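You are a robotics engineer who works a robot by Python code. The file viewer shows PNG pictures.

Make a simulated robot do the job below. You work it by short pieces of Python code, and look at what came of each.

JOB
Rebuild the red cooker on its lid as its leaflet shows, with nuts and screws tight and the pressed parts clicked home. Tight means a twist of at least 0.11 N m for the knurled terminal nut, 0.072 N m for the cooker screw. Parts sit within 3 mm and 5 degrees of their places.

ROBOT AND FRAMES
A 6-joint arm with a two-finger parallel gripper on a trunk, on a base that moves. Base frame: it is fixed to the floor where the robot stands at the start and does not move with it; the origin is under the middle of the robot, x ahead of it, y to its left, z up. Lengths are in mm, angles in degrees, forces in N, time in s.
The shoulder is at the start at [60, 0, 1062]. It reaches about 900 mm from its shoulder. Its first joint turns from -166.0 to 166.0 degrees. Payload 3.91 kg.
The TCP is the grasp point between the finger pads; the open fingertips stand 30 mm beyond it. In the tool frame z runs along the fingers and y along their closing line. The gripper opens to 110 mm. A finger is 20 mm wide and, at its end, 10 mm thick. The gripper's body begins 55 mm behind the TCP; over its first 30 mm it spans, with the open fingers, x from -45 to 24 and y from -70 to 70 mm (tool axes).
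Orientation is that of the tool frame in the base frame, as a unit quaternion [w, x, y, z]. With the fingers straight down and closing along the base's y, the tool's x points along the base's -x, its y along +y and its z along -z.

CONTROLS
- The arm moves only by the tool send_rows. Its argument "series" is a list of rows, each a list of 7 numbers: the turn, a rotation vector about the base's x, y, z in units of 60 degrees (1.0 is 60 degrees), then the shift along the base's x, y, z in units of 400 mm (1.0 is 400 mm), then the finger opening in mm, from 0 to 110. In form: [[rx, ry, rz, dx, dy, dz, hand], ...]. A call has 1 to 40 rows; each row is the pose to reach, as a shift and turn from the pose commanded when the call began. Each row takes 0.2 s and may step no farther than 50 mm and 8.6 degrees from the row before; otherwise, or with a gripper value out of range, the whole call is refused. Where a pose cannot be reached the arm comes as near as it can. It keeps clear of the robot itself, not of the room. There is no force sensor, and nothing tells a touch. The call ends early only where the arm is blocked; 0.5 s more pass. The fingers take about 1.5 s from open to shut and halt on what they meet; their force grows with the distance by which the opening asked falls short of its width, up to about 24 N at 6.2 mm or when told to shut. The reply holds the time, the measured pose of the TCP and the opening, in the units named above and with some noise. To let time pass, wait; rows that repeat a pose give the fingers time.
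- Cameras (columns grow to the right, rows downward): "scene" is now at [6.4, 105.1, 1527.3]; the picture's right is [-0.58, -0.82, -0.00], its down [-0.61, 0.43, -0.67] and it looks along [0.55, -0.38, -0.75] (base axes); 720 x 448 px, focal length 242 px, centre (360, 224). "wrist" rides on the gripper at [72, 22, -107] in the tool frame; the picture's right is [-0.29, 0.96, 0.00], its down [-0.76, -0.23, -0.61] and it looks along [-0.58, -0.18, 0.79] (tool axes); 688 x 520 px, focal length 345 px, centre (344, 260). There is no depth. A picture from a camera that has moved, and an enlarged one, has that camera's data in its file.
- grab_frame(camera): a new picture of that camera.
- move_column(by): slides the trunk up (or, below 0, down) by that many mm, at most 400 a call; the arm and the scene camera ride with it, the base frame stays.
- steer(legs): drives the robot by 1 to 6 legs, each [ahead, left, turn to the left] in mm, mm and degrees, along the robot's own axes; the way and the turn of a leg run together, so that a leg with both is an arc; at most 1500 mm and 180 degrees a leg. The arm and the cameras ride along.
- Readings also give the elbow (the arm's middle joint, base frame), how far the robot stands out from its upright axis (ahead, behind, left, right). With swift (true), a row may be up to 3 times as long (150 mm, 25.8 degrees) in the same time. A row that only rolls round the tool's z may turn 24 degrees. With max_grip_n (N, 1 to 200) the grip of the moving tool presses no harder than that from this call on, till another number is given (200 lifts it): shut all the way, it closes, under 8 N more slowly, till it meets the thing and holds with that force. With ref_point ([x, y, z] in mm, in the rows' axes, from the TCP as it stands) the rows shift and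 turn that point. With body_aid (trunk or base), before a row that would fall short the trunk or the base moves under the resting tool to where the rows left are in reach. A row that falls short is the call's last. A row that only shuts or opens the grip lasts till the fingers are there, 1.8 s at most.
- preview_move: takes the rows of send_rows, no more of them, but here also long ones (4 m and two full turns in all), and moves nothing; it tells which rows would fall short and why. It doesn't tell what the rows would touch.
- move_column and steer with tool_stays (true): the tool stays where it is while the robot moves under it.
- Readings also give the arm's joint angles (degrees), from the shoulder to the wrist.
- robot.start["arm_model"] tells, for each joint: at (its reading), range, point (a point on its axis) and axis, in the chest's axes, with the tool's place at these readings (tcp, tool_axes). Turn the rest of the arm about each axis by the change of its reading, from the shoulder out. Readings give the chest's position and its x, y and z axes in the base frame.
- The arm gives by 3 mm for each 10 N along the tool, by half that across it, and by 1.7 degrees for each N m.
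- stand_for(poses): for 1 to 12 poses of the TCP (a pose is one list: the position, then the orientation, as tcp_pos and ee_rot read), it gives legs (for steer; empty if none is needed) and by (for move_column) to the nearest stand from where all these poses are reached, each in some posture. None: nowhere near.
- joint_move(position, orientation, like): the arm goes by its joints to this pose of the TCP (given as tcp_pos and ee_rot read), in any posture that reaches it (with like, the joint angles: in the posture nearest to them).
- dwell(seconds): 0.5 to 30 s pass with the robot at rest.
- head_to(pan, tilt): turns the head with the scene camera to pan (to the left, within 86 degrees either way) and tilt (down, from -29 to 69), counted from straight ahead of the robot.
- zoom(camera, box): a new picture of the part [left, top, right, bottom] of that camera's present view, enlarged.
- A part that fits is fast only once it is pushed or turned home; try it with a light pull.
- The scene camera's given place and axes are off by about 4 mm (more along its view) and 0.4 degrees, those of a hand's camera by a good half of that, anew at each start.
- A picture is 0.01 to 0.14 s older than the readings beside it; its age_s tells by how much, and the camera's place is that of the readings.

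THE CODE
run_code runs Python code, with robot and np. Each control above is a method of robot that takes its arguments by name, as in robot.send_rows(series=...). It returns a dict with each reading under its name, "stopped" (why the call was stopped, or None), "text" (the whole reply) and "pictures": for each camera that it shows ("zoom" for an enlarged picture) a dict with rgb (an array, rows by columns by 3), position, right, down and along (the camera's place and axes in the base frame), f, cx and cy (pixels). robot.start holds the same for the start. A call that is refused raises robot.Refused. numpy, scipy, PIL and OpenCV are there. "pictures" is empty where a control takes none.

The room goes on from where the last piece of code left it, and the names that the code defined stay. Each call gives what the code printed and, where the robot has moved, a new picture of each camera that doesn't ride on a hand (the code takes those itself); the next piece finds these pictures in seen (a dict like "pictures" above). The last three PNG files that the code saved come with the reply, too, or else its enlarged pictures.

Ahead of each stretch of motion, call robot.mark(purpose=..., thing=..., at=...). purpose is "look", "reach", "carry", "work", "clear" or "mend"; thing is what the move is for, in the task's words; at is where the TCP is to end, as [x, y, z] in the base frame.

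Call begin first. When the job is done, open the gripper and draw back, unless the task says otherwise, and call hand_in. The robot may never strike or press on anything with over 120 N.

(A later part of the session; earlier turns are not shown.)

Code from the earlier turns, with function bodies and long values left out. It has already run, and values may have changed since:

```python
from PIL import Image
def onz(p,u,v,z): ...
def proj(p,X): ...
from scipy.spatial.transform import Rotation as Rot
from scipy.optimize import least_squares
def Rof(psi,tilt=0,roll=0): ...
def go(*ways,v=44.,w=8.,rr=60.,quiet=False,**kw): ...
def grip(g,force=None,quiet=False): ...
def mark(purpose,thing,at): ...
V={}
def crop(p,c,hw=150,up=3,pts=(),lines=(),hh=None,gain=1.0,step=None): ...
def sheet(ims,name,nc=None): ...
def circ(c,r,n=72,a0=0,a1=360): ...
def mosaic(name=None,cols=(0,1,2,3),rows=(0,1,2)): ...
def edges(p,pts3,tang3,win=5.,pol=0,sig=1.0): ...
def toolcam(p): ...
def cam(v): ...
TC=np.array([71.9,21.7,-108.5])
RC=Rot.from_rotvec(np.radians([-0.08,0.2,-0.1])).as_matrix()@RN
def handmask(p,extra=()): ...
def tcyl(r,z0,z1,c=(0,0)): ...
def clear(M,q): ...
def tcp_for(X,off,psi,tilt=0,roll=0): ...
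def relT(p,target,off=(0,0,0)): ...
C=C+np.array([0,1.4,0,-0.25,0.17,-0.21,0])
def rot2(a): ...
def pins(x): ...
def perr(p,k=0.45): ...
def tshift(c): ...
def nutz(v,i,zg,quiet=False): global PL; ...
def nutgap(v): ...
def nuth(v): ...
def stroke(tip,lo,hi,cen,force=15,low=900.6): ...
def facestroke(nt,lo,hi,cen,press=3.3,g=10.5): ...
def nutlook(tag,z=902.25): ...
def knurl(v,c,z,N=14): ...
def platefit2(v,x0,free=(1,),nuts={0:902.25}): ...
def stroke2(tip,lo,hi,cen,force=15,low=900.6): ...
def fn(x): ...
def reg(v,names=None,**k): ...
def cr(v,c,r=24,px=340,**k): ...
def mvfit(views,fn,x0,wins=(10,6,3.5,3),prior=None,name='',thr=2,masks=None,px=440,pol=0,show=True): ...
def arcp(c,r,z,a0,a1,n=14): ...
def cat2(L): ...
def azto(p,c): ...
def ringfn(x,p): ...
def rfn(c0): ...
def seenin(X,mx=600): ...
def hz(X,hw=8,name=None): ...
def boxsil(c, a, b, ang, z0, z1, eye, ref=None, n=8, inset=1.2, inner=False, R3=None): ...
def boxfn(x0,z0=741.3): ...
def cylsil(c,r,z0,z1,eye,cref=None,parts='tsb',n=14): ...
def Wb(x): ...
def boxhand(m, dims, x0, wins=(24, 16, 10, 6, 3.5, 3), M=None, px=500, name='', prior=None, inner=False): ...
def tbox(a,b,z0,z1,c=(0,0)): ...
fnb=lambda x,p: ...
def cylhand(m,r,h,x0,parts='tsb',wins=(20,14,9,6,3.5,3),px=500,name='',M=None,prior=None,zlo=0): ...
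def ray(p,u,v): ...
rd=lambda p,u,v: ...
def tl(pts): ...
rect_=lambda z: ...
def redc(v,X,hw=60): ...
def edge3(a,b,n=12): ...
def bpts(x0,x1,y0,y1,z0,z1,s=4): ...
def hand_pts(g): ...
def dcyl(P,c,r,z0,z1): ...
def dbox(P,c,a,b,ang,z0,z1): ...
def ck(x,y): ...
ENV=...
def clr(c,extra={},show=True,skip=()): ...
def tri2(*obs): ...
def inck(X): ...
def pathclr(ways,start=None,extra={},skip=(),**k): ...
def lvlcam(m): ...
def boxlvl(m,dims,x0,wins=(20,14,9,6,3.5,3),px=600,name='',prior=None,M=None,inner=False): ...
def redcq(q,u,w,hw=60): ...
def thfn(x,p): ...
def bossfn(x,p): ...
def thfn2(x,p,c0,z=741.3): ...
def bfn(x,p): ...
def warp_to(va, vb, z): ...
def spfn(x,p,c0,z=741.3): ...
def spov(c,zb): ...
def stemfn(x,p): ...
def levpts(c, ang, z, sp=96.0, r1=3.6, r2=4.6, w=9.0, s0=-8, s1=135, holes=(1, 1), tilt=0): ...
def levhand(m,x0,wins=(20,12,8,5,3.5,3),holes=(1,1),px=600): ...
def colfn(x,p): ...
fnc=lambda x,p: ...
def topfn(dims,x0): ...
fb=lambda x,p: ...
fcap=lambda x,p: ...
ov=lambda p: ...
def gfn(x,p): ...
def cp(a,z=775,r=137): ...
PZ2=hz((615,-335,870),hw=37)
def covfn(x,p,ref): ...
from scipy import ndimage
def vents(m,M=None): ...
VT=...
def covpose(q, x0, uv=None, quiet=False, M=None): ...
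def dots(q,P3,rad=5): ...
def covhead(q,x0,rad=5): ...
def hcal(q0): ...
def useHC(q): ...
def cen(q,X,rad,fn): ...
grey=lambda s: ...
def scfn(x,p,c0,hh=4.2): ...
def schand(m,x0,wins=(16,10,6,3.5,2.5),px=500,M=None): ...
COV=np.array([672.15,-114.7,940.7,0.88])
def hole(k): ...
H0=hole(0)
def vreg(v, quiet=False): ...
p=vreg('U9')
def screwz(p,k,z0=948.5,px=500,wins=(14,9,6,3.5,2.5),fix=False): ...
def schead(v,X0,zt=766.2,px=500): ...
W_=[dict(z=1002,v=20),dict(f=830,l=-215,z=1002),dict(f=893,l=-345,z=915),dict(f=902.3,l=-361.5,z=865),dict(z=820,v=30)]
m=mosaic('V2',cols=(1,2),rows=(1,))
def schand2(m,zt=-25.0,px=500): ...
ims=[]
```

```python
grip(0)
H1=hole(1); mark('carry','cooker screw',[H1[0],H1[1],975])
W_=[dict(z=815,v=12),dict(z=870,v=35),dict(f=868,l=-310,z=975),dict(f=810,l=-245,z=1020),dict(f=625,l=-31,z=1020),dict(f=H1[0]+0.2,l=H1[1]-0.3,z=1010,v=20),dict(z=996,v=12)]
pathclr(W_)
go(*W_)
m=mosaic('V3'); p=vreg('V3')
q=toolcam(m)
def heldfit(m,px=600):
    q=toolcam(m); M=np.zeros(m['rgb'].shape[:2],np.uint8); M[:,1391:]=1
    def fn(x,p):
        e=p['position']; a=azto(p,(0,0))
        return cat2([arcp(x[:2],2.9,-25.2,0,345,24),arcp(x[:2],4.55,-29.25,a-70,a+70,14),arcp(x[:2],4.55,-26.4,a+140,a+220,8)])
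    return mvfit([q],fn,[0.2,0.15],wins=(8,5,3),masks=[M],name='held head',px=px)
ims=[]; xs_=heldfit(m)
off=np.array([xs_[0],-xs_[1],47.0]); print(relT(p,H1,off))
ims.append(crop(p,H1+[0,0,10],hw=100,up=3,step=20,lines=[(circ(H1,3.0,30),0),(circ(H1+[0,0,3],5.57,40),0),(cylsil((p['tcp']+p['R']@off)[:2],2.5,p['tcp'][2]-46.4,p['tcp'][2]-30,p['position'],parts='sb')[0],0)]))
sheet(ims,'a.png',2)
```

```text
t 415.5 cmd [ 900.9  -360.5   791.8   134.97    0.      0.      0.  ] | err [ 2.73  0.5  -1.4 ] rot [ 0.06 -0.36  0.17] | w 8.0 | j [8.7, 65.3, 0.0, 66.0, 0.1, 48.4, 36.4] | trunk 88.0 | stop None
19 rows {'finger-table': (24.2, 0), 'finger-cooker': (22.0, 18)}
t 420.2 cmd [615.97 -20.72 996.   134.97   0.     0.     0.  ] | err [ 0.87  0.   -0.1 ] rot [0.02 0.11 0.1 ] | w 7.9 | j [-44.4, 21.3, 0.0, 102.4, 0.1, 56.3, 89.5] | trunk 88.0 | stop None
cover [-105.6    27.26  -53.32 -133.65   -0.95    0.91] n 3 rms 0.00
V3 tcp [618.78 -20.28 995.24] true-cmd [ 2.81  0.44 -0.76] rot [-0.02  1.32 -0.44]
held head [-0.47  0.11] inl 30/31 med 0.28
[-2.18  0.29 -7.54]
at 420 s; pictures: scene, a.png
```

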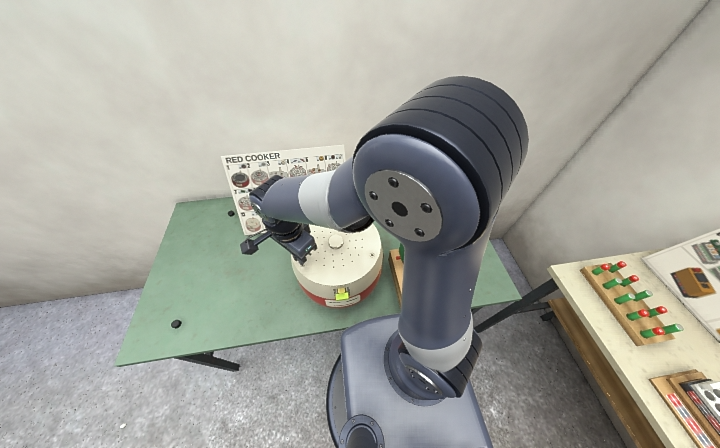

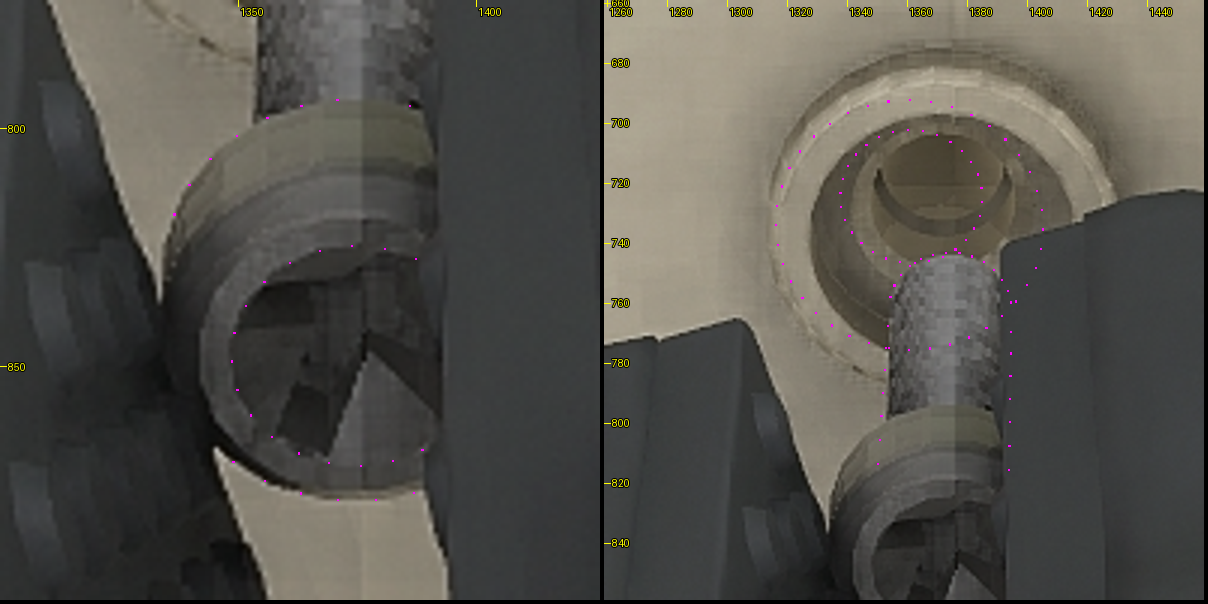

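```python
def vreg(v,k=None,quiet=False,M=None,px=0):
    m=V[v]; c=m['C']; Rc=Rof(*c[3:6]); M=handmask(m) if M is None else M
    VW=np.c_[VT[:,:2]@rot2(COV[3]).T+COV[:2],np.full(len(VT),COV[2])]
    def mk(y):
        R=Rot.from_rotvec(np.radians(y[3:6])).as_matrix()@Rc; tcp=c[:3]+y[:3]; Rk=R@RC; p=dict(m)
        p.update(position=tcp+R@TC,right=Rk[:,0],down=Rk[:,1],along=Rk[:,2],tcp=tcp,R=R,rot=y[3:6].copy()); return p
    y=np.array([0,0,-0.5,0,0,0.25]); uv=vents(m,M)
    if k is None: k=int(np.argmin([np.linalg.norm(hole(i)[:2]-c[:2]) for i in range(3)]))
    H=hole(k); a=azto(mk(y),H)
    X,T_=cat2([arcp(H,5.57,COV[2]+3,a-110,a+110,30),arcp(H,7.45,COV[2],a-70,a+70,16),arcp(COV[:2],127.45,COV[2],0,359,240)]); wt=np.r_[np.full(30,0.5),np.full(16,1.2),np.full(240,2.0)]
    for tol,win in ((40,22),(14,10),(5,5),(3,3)):
        p=mk(y); front=(VW-p['position'])@p['along']>30; Q=proj(p,VW); Q[~front]=1e5
        if len(uv): D=np.linalg.norm(uv[:,None]-Q[None],axis=2); j=D.argmin(1); kk=D.min(1)<tol
        else: j=np.zeros(0,int); kk=np.zeros(0,bool); uv=np.zeros((0,2))
        ok=clear(M,proj(p,X))&((X-p['position'])@p['along']>30); e,nn,st=edges(p,X,T_,win,0); ok&=st>2
        if win>6: ok[:46]&=(kk.sum()<3)&(np.arange(46)<30)
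        def res(y):
            q=mk(y); return np.r_[(proj(q,VW[j[kk]])-uv[kk]).ravel()/0.25,(((proj(q,X)-e)*nn).sum(1)/wt)[ok],(y-[0,0,-.5,0,0,.25])/[3,3,3,.2,.2,.4]]
        s=least_squares(res,y,loss='cauchy',f_scale=max(1.5,win/2)); y=s.x
    p=mk(y); r=((proj(p,X)-e)*nn).sum(1)
    if not quiet: print(v,'tcp',np.round(p['tcp'],2),'true-cmd',np.round(y[:3],2),'rot',np.round(y[3:],2),'vents',kk.sum(),'collar %d %.2f rim %d %.2f'%(ok[:30].sum(),np.median(np.abs(r[:30][ok[:30]])) if ok[:30].any() else 0,ok[46:].sum(),np.median(np.abs(r[46:][ok[46:]])) if ok[46:].any() else 0))
    return p
def fmask(m,held=True):
    M=handmask(m,[tcyl(5,-48,-24)] if held else ()); return M
pp=vreg('U4',M=fmask(V['U4'])); pp=vreg('U8',M=fmask(V['U8']))
p=vreg('V3',M=fmask(V['V3'])); print(relT(p,H1,off))
ims=[crop(p,H1+[0,0,10],hw=100,up=3,step=20,lines=[(circ(H1,3.0,30),0),(circ(H1+[0,0,3],5.57,40),0)])]; sheet(ims,'a.png',1)
Image.fromarray(V['V3']['rgb']).resize((1376,780)).save('b.png')
```

```text
U4 tcp [ 782.28 -112.56 1000.46] true-cmd [-0.21  0.75 -1.54] rot [-0.25  0.17  0.37] vents 19 collar 25 0.24 rim 67 0.98
U8 tcp [ 782.88 -113.26  974.54] true-cmd [ 0.54  0.02 -0.96] rot [-0.31  0.14  0.26] vents 18 collar 0 0.00 rim 61 0.75
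V3 tcp [616.23 -20.51 994.65] true-cmd [ 0.26  0.21 -1.35] rot [-0.23  0.01  0.33] vents 3 collar 22 0.12 rim 103 0.50
[-0.71  0.68 -6.95]
at 420 s; pictures: a.png, b.png
```

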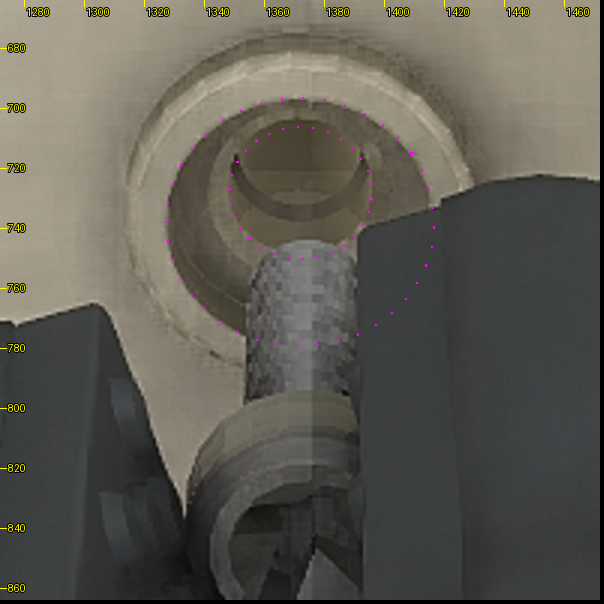

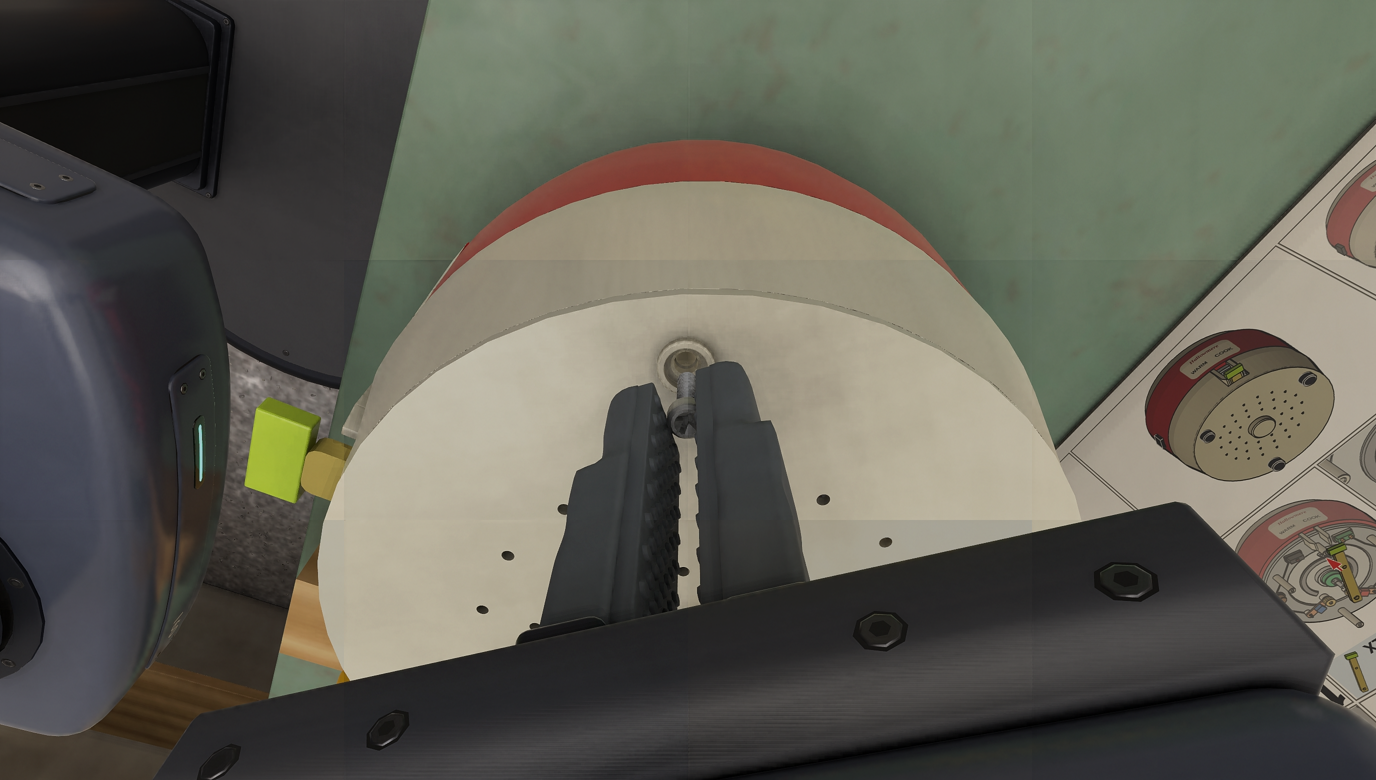

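```python
T=tcp_for(H1,off,134.97); T[:2]+=relT(p,H1,off)[:2]-(T[:2]-p['tcp'][:2]); e=perr(p); print(T,e)
go(dict(f=T[0]-e[0],l=T[1]-e[1],z=991,v=4),dict(z=984,v=2.5))
m=mosaic('V4'); p=vreg('V4',M=fmask(m)); print(relT(p,H1,off))
ims=[crop(p,H1+[0,0,8],hw=100,up=3,step=20,lines=[(circ(H1+[0,0,3],5.57,40),0)])]
if p['tcp'][2]-C[2]<0.8:
    r_=relT(p,H1,off)
    go(dict(d=[r_[0]*0.6,r_[1]*0.6,-2.5],v=2.5),dict(z=975.8,v=2.5))
    m=mosaic('V5'); p=vreg('V5',M=fmask(m)); print(relT(p,H1,off))
    ims.append(crop(p,H1+[0,0,8],hw=100,up=3,step=20,lines=[(circ(H1+[0,0,3],5.57,40),0)]))
sheet(ims,'a.png',2)
```

```text
[615.52 -19.82 987.7 ] [-0.05  0.1  -0.5 ]
t 421.7 cmd [615.56 -19.92 984.   134.97   0.     0.     0.  ] | err [ 0.72  0.94 -0.1 ] rot [0.02 0.11 0.1 ] | w 7.9 | j [-44.5, 22.7, 0.0, 103.0, 0.1, 54.3, 89.7] | trunk 88.0 | stop None
V4 tcp [615.98 -19.64 983.57] true-cmd [ 0.42  0.28 -0.43] rot [-0.07  0.06  0.32] vents 1 collar 2 0.15 rim 96 0.55
[-0.42 -0.31  4.13]
t 423.2 cmd [615.31 -20.11 975.8  134.97   0.     0.     0.  ] | err [ 0.95 -1.25 -1.2 ] rot [0.02 0.11 0.1 ] | w 7.9 | j [-44.4, 23.5, 0.0, 103.9, 0.1, 52.6, 89.5] | trunk 88.0 | stop None
V5 tcp [615.32 -21.32 974.47] true-cmd [ 0.01 -1.22 -1.33] rot [-0.09  0.07  0.5 ] vents 0 collar 0 0.00 rim 91 0.55
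[ 0.25  1.38 13.23]
at 423 s; pictures: scene, a.png
```

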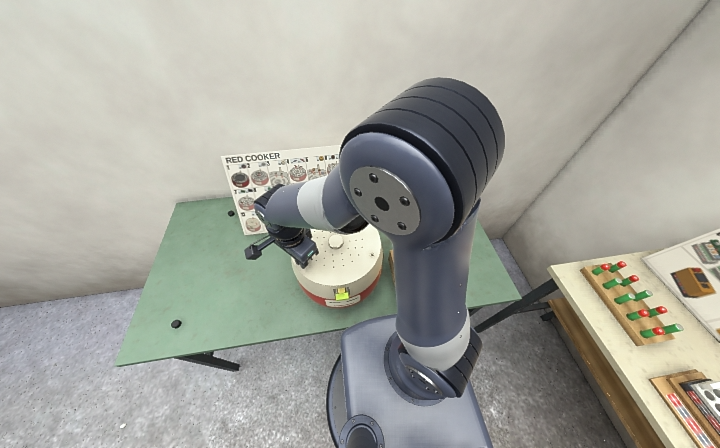

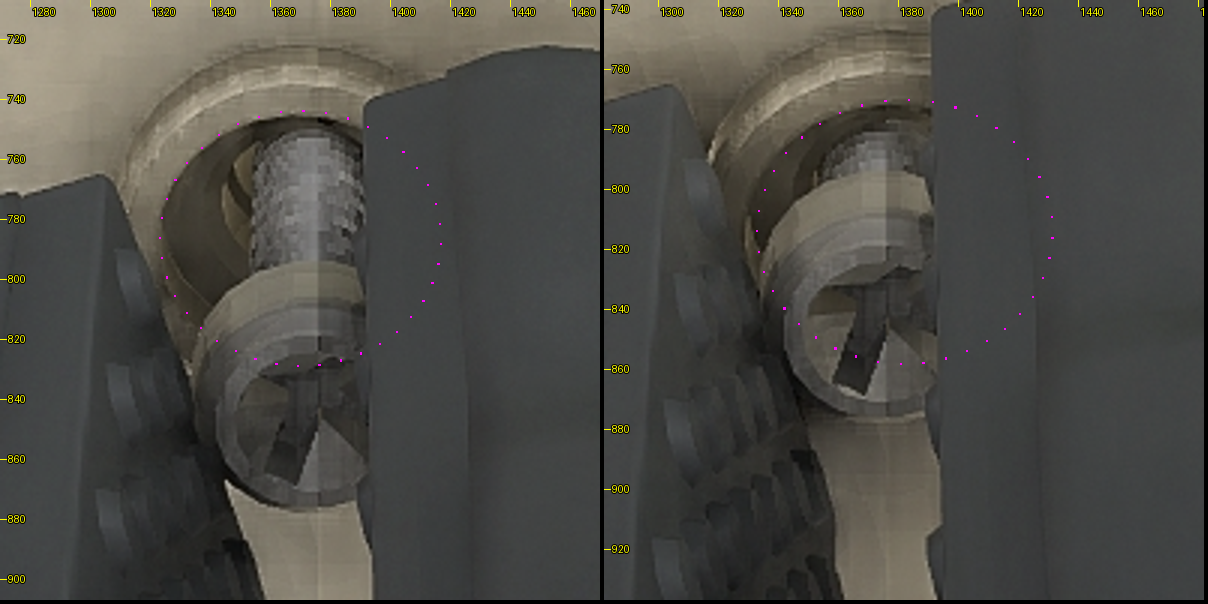

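```python
mark('clear','cooker screw',[615.3,-20.1,1000])
go(dict(g=15,z=975.9),dict(g=17,z=976.1),quiet=True)
mark('reach','cooker screw',[902.2,-401,791.7])
W_=[dict(z=1000,g=20,v=18),dict(f=650,l=-60,z=1012),dict(f=820,l=-270,z=1005),dict(f=893,l=-385,z=915),dict(f=902.2,l=-401,z=865),dict(z=820,v=30)]
pathclr(W_)
go(*W_)
m=mosaic('X1',cols=(1,2),rows=(0,1)); ims=[]
s3=schead('X1',(902.2,-401)); print(cam('X1')['tcp'])
for k in (0,1): cr(hz(hole(k),hw=37),hole(k)+[0,0,4],r=11,px=500)
sheet(ims,'a.png',3)
```

```text
17 rows {'finger-cooker': (7.6, 0), 'finger-knob': (28.1, 4)}
t 428.3 cmd [ 902.2  -401.    820.    134.97    0.      0.     20.  ] | err [-1.03 -0.43 -0.9 ] rot [-0.1   0.13  0.1 ] | w 20.1 | j [12.8, 63.0, 0.0, 64.6, -0.2, 52.5, 32.5] | trunk 88.0 | stop None
head [ 903.33 -400.44] inl 60/60 med 0.28
[ 901.77 -401.06  819.76]
at 428 s; pictures: scene, a.png
```

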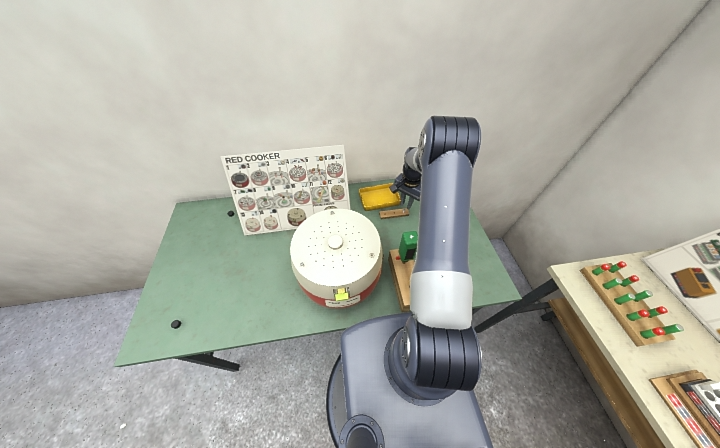

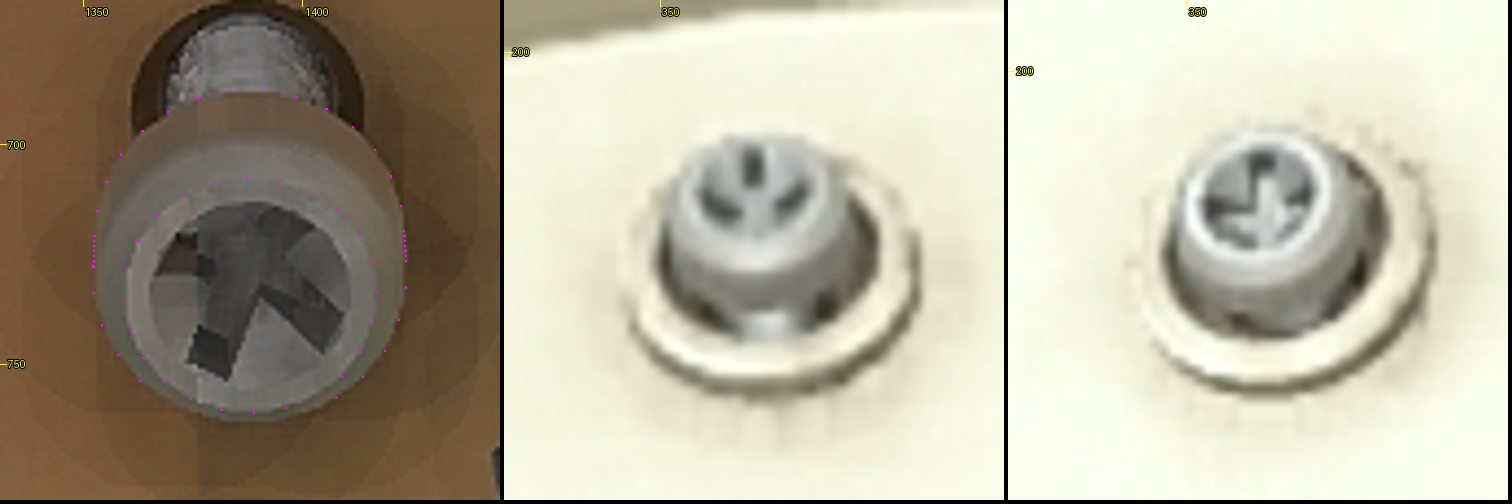

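```python
go(dict(f=903.0,l=-400.5,z=791.8,g=17,v=18))
m=mosaic('X2',cols=(1,2),rows=(1,))
ims=[]; x=schand2(m); sheet(ims,'a.png',1)
```

```text
t 429.4 cmd [ 903.   -400.5   791.8   134.97    0.      0.     17.  ] | err [ 0.8   0.07 -1.6 ] rot [-0.26 -0.19  0.1 ] | w 17.1 | j [12.7, 66.3, 0.0, 63.7, -0.2, 49.6, 32.6] | trunk 88.0 | stop None
screw in hand [ -0.04   0.41 -24.85] inl 58/61 med 0.23
at 429 s; pictures: scene, a.png
```

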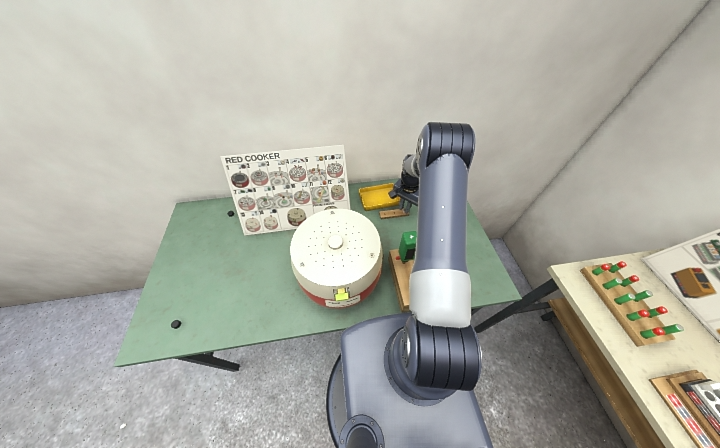

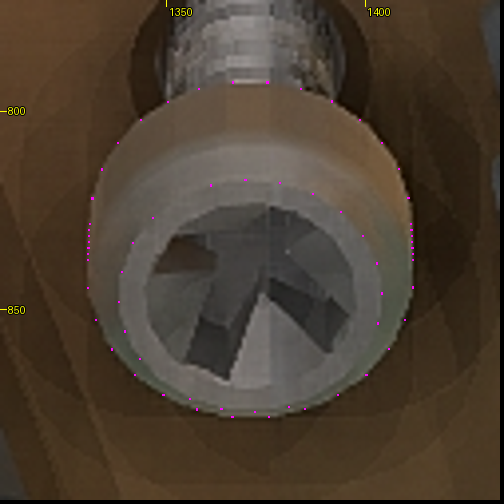

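```python
grip(0)
H2=hole(2); mark('carry','cooker screw',[H2[0],H2[1],975])
W_=[dict(z=815,v=12),dict(z=870,v=35),dict(f=870,l=-345,z=975),dict(f=800,l=-275,z=1020),dict(f=632,l=-214,z=1020),dict(f=H2[0]+0.2,l=H2[1]-0.1,z=1010,v=20),dict(z=996,v=12)]
pathclr(W_)
go(*W_)
m=mosaic('X3'); p=vreg('X3',M=fmask(m))
ims=[]; xs_=heldfit(m)
off=np.array([xs_[0],-xs_[1],46.8]); print(relT(p,H2,off))
ims.append(crop(p,H2+[0,0,10],hw=100,up=3,step=20,lines=[(circ(H2+[0,0,3],5.57,40),0),(cylsil((p['tcp']+p['R']@off)[:2],2.5,p['tcp'][2]-46.2,p['tcp'][2]-30,p['position'],parts='sb')[0],0)]))
sheet(ims,'a.png',2)
Image.fromarray(m['rgb']).resize((1376,780)).save('b.png')
```

```text
t 430.0 cmd [ 903.   -400.5   791.8   134.97    0.      0.      0.  ] | err [ 0.89  0.34 -1.4 ] rot [-0.26 -0.19  0.1 ] | w 8.0 | j [12.6, 66.3, 0.0, 63.7, -0.2, 49.7, 32.7] | trunk 88.0 | stop None
17 rows {'finger-table': (24.1, 0), 'finger-cooker': (22.0, 16)}
t 434.3 cmd [ 618.89 -210.77  996.    134.97    0.      0.      0.  ] | err [ 0.29 -1.35  1.4 ] rot [-0.26 -0.19  0.1 ] | w 7.9 | j [-14.2, 7.8, 0.0, 119.0, -0.3, 53.0, 59.5] | trunk 88.0 | stop None
X3 tcp [ 617.73 -212.    996.08] true-cmd [-1.17 -1.23  0.08] rot [-0.27 -0.18  0.26] vents 18 collar 20 0.27 rim 34 0.97
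held head [-0.22  0.17] inl 27/30 med 0.23
[ 0.78  1.83 -8.59]
at 434 s; pictures: scene, a.png, b.png
```

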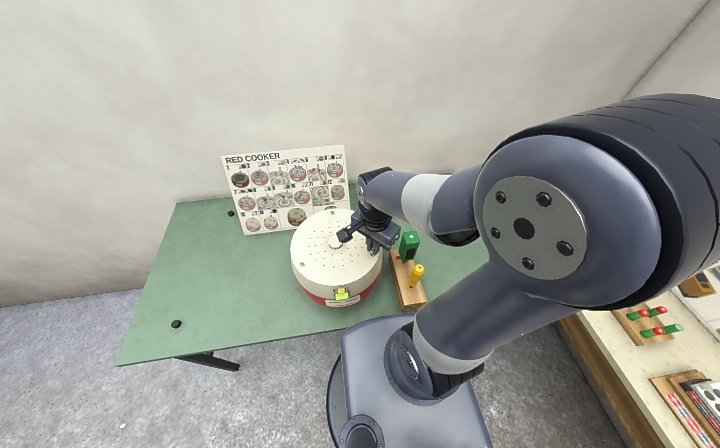

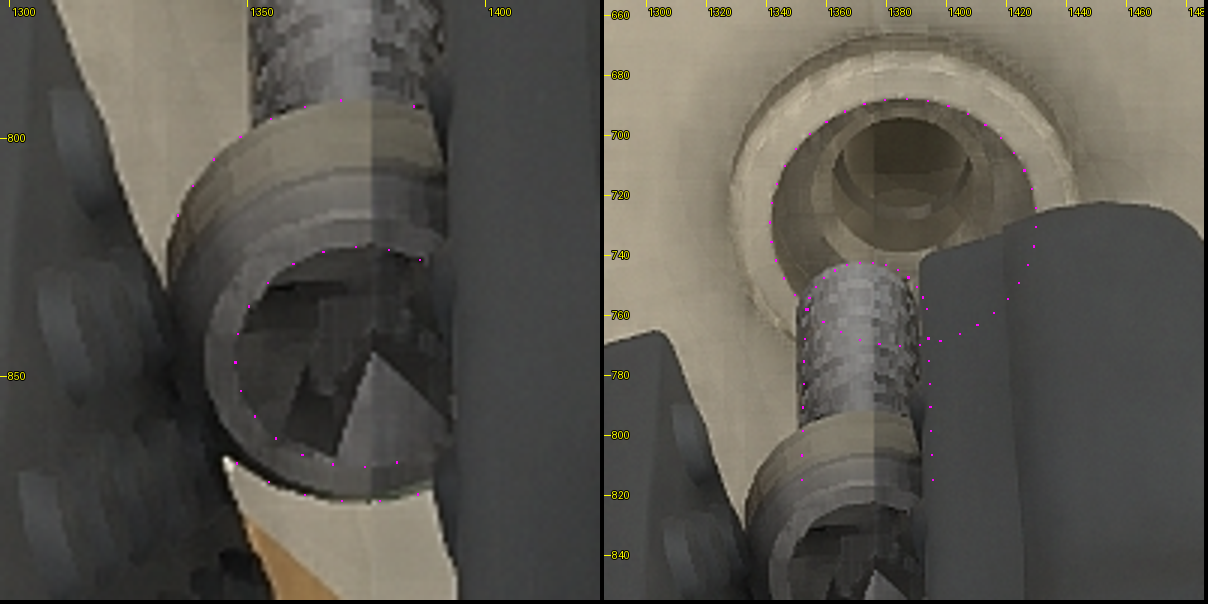

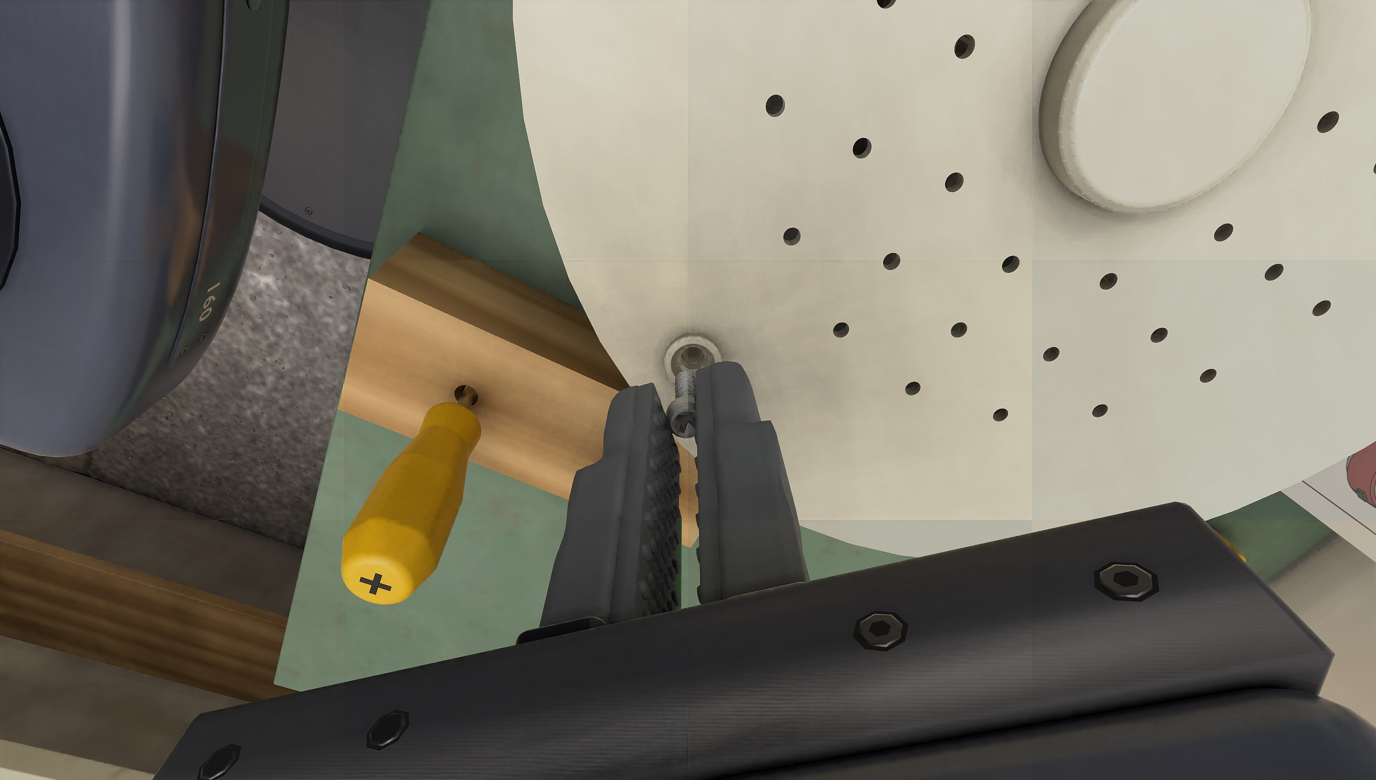

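```python
T=p['tcp']+relT(p,H2,off); e=perr(p); print(T,e)
go(dict(f=T[0]-e[0],l=T[1]-e[1],z=991,v=4),dict(z=984,v=2.5))
m=mosaic('X4'); p=vreg('X4',M=fmask(m)); print(relT(p,H2,off))
ims=[crop(p,H2+[0,0,8],hw=100,up=3,step=20,lines=[(circ(H2+[0,0,3],5.57,40),0)])]
if p['tcp'][2]-C[2]<1.2:
    r_=relT(p,H2,off)
    go(dict(d=[r_[0]*0.6,r_[1]*0.6,-2.5],v=2.5),dict(z=975.6,v=2.5))
    m=mosaic('X5'); p=vreg('X5',M=fmask(m)); print(relT(p,H2,off))
    ims.append(crop(p,H2+[0,0,8],hw=100,up=3,step=20,lines=[(circ(H2+[0,0,3],5.57,40),0)]))
sheet(ims,'a.png',2)
```

```text
[ 618.5  -210.17  987.5 ] [-0.69 -0.55  0.15]
t 435.6 cmd [ 619.19 -209.62  984.    134.97    0.      0.      0.  ] | err [-0.07 -0.17  0.4 ] rot [-0.26 -0.19  0.1 ] | w 7.9 | j [-14.5, 9.9, 0.0, 119.6, -0.3, 50.3, 59.9] | trunk 88.0 | stop None
X4 tcp [ 619.6  -209.83  983.56] true-cmd [ 0.41 -0.21 -0.44] rot [-0.3  -0.24  0.26] vents 18 collar 3 0.01 rim 23 0.79
[-1.14 -0.32  3.94]
t 436.9 cmd [ 618.51 -209.81  975.6   134.97    0.      0.      0.  ] | err [ 0.22 -0.52  1.6 ] rot [-0.38 -0.17  0.1 ] | w 7.9 | j [-14.6, 11.0, 0.0, 120.2, -0.5, 48.6, 60.1] | trunk 88.0 | stop None
X5 tcp [ 619.27 -209.91  975.65] true-cmd [ 0.76 -0.1   0.05] rot [-0.38 -0.23  0.28] vents 17 collar 0 0.00 rim 22 0.79
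[-0.81 -0.17 11.84]
at 437 s; pictures: scene, a.png
```

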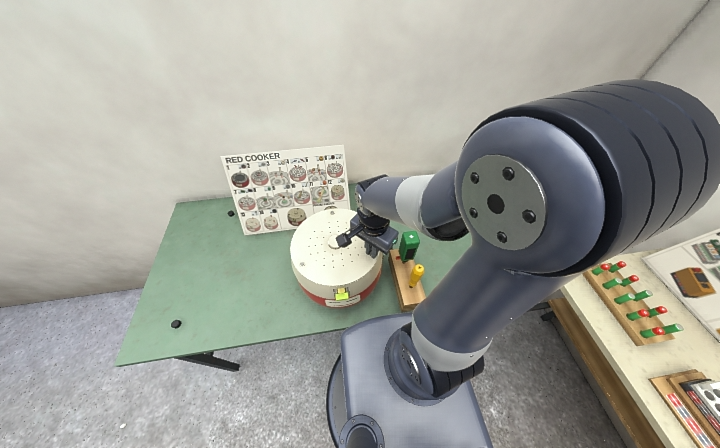

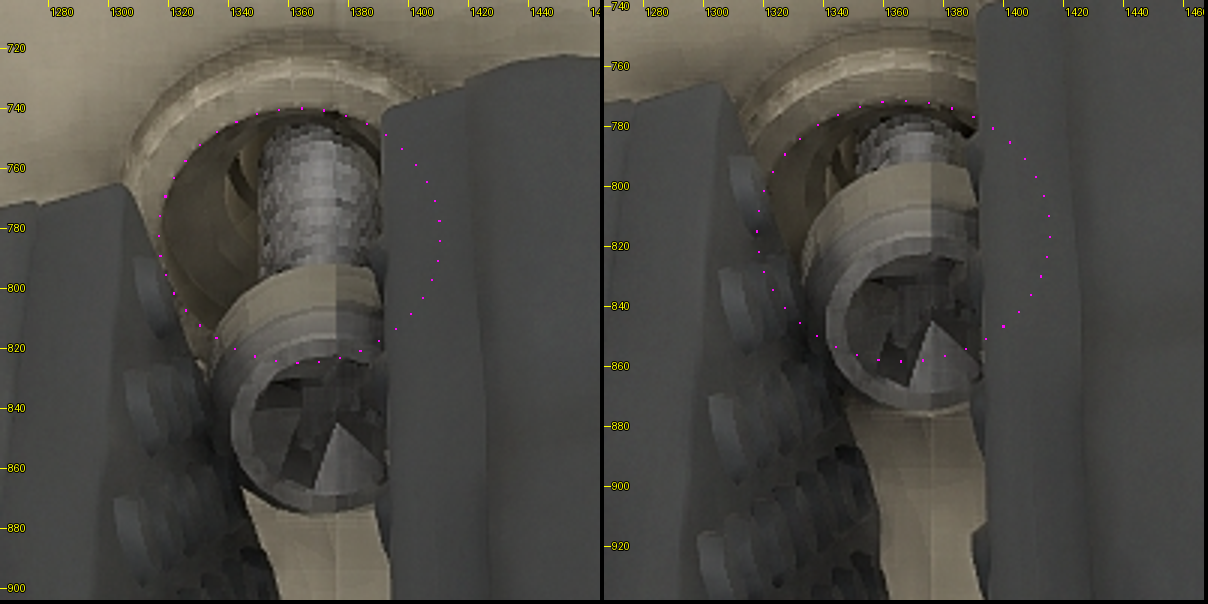

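```python
pU4=vreg('U4',M=fmask(V['U4']),quiet=True)
def rbox(x,p,x0,rad=5.0):
    # rounded upright box: silhouette of the four vertical rounded edges
    f,l,yaw,a,b,rx,ry=x[:7]; L_=[]; e=p['position']; R3=Rot.from_rotvec(np.radians([rx,ry,0])).as_matrix(); o=np.array([f,l,910.])
    cs=[rot2(x0[2])@np.array([sx*(x0[3]-rad),sy*(x0[4]-rad)]) for sx in (1,-1) for sy in (1,-1)]; sg=[(sx,sy) for sx in (1,-1) for sy in (1,-1)]
    d=np.array(x0[:2])-e[:2]; n=np.array([-d[1],d[0]])/np.linalg.norm(d)
    for s in (1,-1):
        ang=[s*((np.array(x0[:2])+c-e[:2])@n)/((np.array(x0[:2])+c-e[:2])@d) for c in cs]; j=int(np.argmax(ang))
        c=rot2(yaw)@np.array([sg[j][0]*(a-rad),sg[j][1]*(b-rad)]); dd=np.array([f,l])+c-e[:2]; nn=s*np.array([-dd[1],dd[0]])/np.linalg.norm(dd)
        zz=np.linspace(872,955,16); P_=np.c_[np.tile(c+rad*nn,(16,1)),zz-910]
        L_.append((o+P_@R3.T,np.tile([0,0,1.],(16,1))))
    return cat2(L_)
x0=[649.5,-327.5,0,20,20,0,0]; ims=[]
views=[cam('N4'),cam('M4'),cam('G4'),cam('R6'),cam('R4'),pU4,useHC(PZ2)]
masks=[handmask(V[v]) for v in ('N4','M4','G4','R6','R4','U4')]+[np.zeros(PZ2['rgb'].shape[:2],np.uint8)]
xd=mvfit(views,lambda x,p:rbox(x,p,x0),x0,wins=(30,20,12,7,4,3),masks=masks,name='driver',px=380,prior=[9,9,9,9,9,3,3])
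sheet(ims,'a.png',4)
print(tri2((cam('N4'),622,1040),(cam('R4'),823,1130),(cam('M4'),508,901)))
print(tri2((pU4,78,1456),(useHC(PZ2),358.5,66.3)))
```

```text
driver [ 647.36 -325.76    0.94   20.68   20.5    -0.34   -0.21] inl 115/118 med 0.31
(array([ 647.19, -325.7 ,  813.24]), [0.9, 0.3, 1.4])
(array([ 647.09, -325.08,  967.08]), [0.8, 0.3])
at 437 s; pictures: a.png
```

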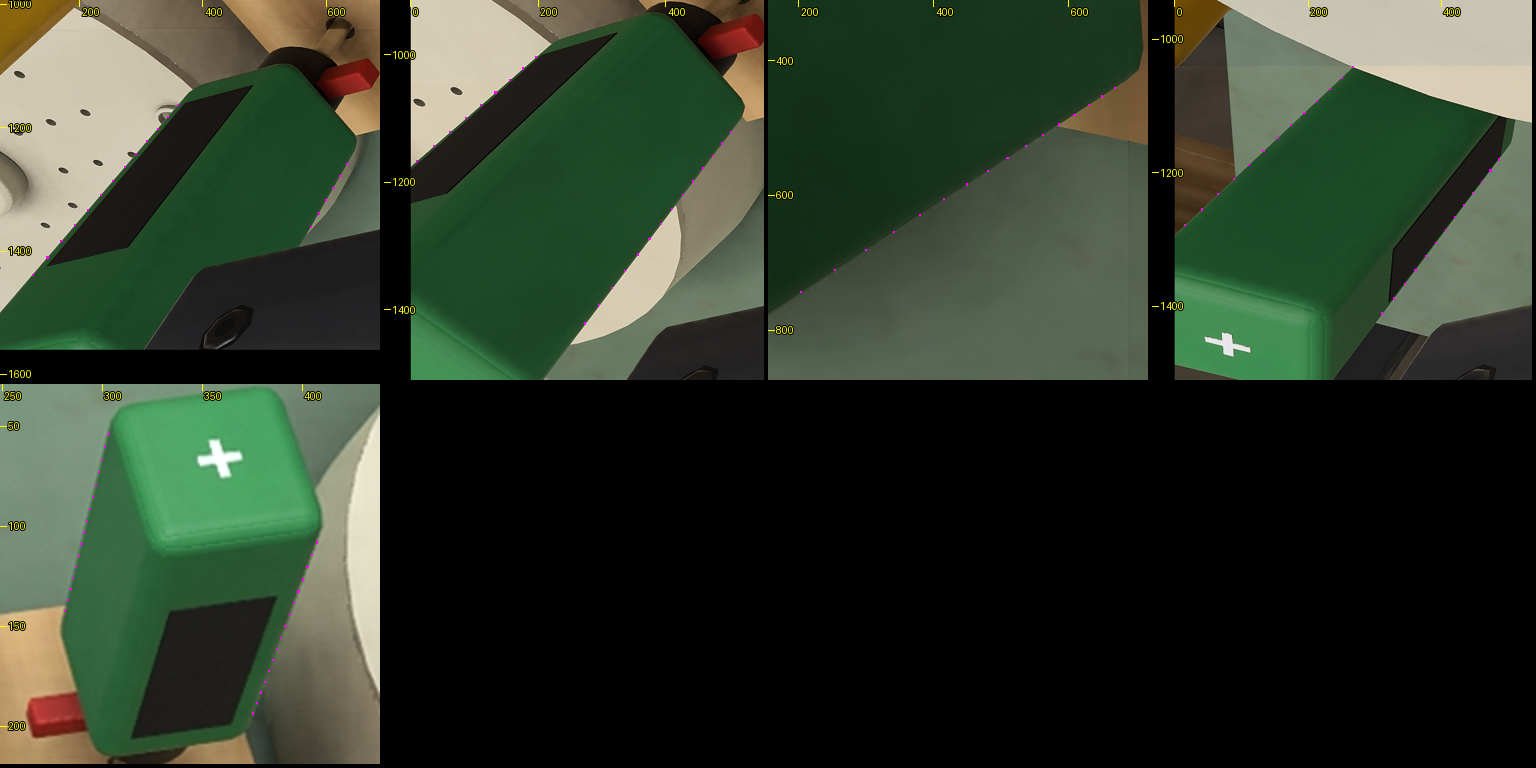

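```python
pX3=vreg('X3',M=fmask(V['X3']),quiet=True); Xh,r_=tri2((pX3,750,1168),(useHC(PZ2),407.3,254.7)); print(Xh,r_)
ENV['hand']=lambda P:dcyl(P,Xh[:2],16,813,Xh[2]+1); ENV['driver']=lambda P:dbox(P,(647.3,-325.6),21,21,0.9,862,967); ENV['block']=lambda P:dbox(P,(612,-326),100,35,0.9,741,813.3)
clr([647.3,-325.6,916,90.9,0,0,54])
mark('clear','cooker screw',[618.5,-209.8,1000])
go(dict(g=15,z=975.6),dict(g=17,z=975.8),quiet=True)
mark('reach','electric screwdriver',[647.3,-325.6,916])
W_=[dict(z=1000,g=22,v=18),dict(f=626,l=-235,z=1016,psi=122,g=36),dict(f=647.5,l=-320,z=1016,psi=92,g=54),dict(f=647.5,l=-325.6,z=1005,psi=90.7,v=15)]
pathclr(W_)
go(*W_)
m=mosaic('Y1'); p=vreg('Y1',k=2)
Image.fromarray(m['rgb']).resize((1376,780)).save('b.png')
ims=[]; x0=[647.3,-325.6,0.9,20.6,20.6,0,0]
xd1=mvfit([p],lambda x,p:rbox([x[0],x[1],x[2],20.6,20.6,-0.3,-0.2],p,x0),x0[:3],wins=(20,12,7,4,3),masks=[handmask(m)],name='driver',px=500,prior=[2,2,1])
cr(p,(647.1,-325.1,967),r=28,px=500,pts=[np.array([647.1,-325.1,967])]); sheet(ims,'a.png',2)
```

```text
[ 565.13 -330.43  937.89] [1.5, 0.5]
[ 647.3 -325.6  916.    90.9    0.     0.    54. ] {'finger-driver': 6.0, 'finger-hand': 23.8, 'body-driver': 4.0, 'body-hand': 33.4}
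9 rows {'finger-cooker': (7.1, 0), 'finger-driver': (9.9, 8)}
t 439.8 cmd [ 647.5 -325.6 1005.    90.7    0.     0.    54. ] | err [ 1.36 -1.36 -1.4 ] rot [-0.35  0.08  0.15] | w 54.0 | j [9.3, 10.7, 0.0, 114.1, -0.3, 55.2, 80.4] | trunk 88.0 | stop None
Y1 tcp [ 647.5 -325.6 1004.5] true-cmd [ 0.   0.  -0.5] rot [0.   0.   0.25] vents 0 collar 0 0.00 rim 0 0.00
driver [ 647.78 -324.22    0.99] inl 28/32 med 0.18
at 440 s; pictures: scene, b.png, a.png
```

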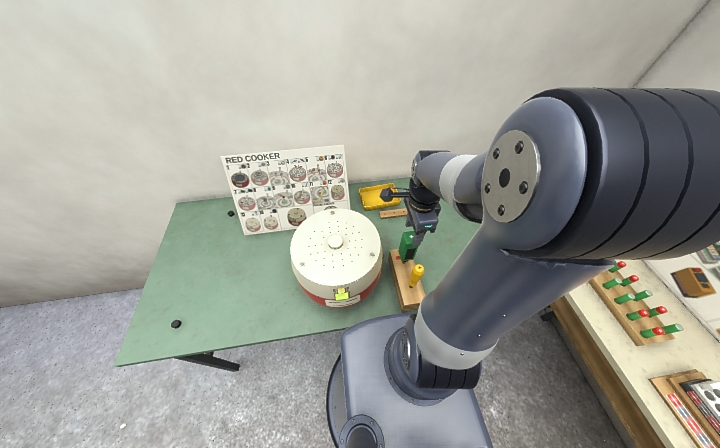

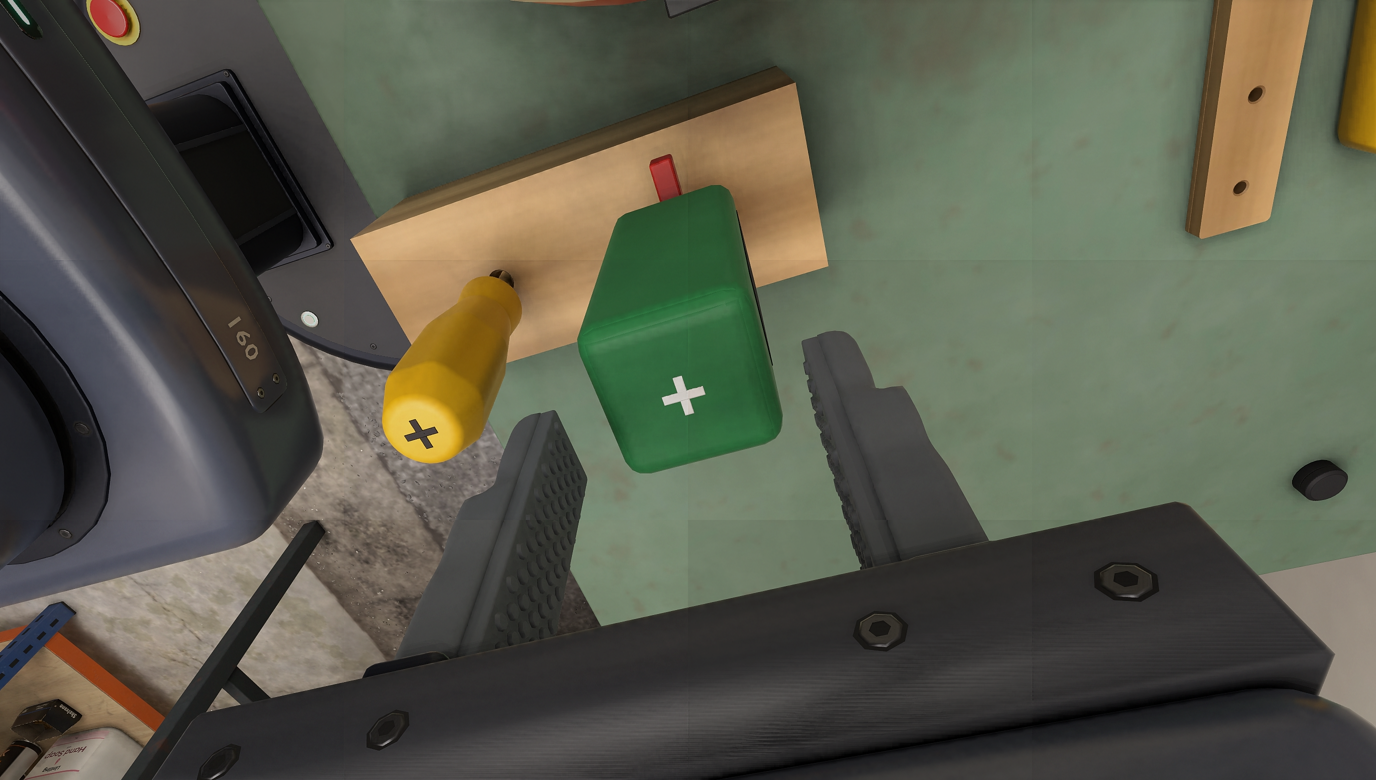

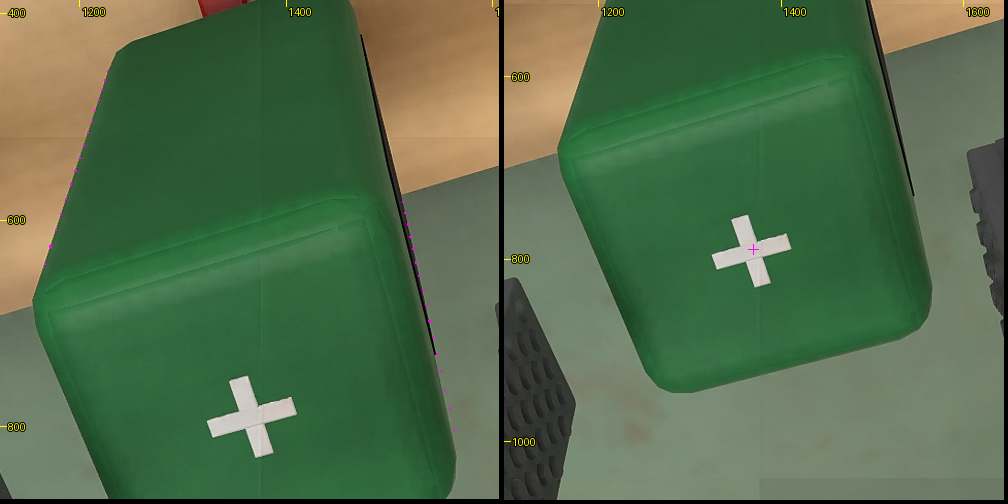

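```python
import inspect
from PIL import Image
ims=[]
g=robot.grab_frame(camera='scene')['pictures']['scene']
Image.fromarray(g['rgb']).resize((1440,896),Image.LANCZOS).save('scene.png')
w=robot.grab_frame(camera='wrist')['pictures']['wrist']
Image.fromarray(w['rgb']).resize((1376,1040),Image.LANCZOS).save('wrist.png')
import os
print(sorted(os.listdir('.'))[:200])
print(ENV)
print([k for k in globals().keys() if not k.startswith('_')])
```

```text
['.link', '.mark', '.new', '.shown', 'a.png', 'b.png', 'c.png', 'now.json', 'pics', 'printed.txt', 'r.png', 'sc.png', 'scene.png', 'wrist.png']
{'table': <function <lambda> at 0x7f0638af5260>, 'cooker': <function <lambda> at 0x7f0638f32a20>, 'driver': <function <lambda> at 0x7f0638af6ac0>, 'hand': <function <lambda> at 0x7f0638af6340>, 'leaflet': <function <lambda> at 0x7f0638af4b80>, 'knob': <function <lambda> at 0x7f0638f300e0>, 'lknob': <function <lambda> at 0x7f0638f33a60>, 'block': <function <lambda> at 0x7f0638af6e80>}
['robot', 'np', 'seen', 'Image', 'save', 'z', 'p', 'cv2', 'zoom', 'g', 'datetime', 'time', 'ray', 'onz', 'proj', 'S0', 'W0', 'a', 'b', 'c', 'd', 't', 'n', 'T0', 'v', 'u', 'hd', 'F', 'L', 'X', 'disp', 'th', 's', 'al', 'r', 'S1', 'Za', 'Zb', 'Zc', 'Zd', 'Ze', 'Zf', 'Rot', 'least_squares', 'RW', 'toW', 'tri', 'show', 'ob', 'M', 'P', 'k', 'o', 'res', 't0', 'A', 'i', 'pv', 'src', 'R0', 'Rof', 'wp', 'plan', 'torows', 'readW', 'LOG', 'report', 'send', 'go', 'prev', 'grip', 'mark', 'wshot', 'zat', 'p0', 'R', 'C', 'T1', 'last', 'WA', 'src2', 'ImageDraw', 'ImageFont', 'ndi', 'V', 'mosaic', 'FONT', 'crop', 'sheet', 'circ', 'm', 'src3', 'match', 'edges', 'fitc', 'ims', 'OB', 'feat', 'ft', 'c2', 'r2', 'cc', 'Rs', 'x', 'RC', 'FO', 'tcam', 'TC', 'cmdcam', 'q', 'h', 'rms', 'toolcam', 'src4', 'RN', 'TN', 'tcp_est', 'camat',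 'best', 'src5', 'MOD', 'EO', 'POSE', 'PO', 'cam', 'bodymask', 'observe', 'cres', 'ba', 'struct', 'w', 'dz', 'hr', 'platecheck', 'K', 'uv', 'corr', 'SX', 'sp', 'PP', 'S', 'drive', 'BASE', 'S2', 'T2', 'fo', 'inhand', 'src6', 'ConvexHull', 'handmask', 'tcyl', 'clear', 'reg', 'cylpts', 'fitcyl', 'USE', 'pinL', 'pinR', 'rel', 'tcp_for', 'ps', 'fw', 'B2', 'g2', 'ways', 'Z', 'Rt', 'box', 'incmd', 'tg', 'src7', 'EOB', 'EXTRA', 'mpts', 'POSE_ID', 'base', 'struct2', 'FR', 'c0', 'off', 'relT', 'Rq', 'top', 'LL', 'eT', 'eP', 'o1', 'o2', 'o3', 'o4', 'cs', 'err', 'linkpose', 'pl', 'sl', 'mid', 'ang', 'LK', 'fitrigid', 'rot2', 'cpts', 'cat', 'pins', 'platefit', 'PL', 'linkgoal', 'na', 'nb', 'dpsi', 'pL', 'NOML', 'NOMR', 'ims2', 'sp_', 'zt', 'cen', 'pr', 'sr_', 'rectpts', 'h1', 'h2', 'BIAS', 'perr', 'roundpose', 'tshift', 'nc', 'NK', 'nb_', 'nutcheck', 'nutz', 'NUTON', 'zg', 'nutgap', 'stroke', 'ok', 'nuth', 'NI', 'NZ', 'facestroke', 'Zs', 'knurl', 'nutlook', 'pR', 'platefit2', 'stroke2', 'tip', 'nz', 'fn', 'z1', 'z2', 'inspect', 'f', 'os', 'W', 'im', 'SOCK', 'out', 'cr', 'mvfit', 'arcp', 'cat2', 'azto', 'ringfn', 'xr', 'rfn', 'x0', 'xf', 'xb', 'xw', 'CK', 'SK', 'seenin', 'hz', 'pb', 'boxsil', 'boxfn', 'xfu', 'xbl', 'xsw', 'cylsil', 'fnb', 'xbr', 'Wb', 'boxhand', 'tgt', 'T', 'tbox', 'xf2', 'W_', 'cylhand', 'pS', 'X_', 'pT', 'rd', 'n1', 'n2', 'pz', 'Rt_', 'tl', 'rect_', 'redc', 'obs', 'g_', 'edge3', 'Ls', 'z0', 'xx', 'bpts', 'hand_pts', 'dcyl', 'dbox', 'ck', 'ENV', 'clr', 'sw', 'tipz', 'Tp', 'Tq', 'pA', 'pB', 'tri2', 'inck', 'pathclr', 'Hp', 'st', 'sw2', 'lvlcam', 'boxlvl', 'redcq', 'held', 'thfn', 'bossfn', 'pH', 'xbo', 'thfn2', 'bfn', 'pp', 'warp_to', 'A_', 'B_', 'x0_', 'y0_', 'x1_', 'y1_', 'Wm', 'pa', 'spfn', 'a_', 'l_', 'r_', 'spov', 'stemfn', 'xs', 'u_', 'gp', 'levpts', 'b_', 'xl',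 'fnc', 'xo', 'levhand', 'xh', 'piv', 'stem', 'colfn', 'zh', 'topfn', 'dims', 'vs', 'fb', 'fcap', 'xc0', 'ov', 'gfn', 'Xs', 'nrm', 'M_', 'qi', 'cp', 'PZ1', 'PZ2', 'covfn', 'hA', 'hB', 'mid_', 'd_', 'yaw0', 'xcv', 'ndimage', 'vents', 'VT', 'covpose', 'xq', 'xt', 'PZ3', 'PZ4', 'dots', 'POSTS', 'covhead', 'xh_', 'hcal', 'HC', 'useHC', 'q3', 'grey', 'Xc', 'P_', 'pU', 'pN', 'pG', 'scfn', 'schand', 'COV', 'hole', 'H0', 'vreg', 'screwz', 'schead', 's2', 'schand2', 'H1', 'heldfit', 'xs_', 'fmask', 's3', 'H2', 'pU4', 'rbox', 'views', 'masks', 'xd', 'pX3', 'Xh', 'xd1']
at 440 s; pictures: scene.png, wrist.png
```

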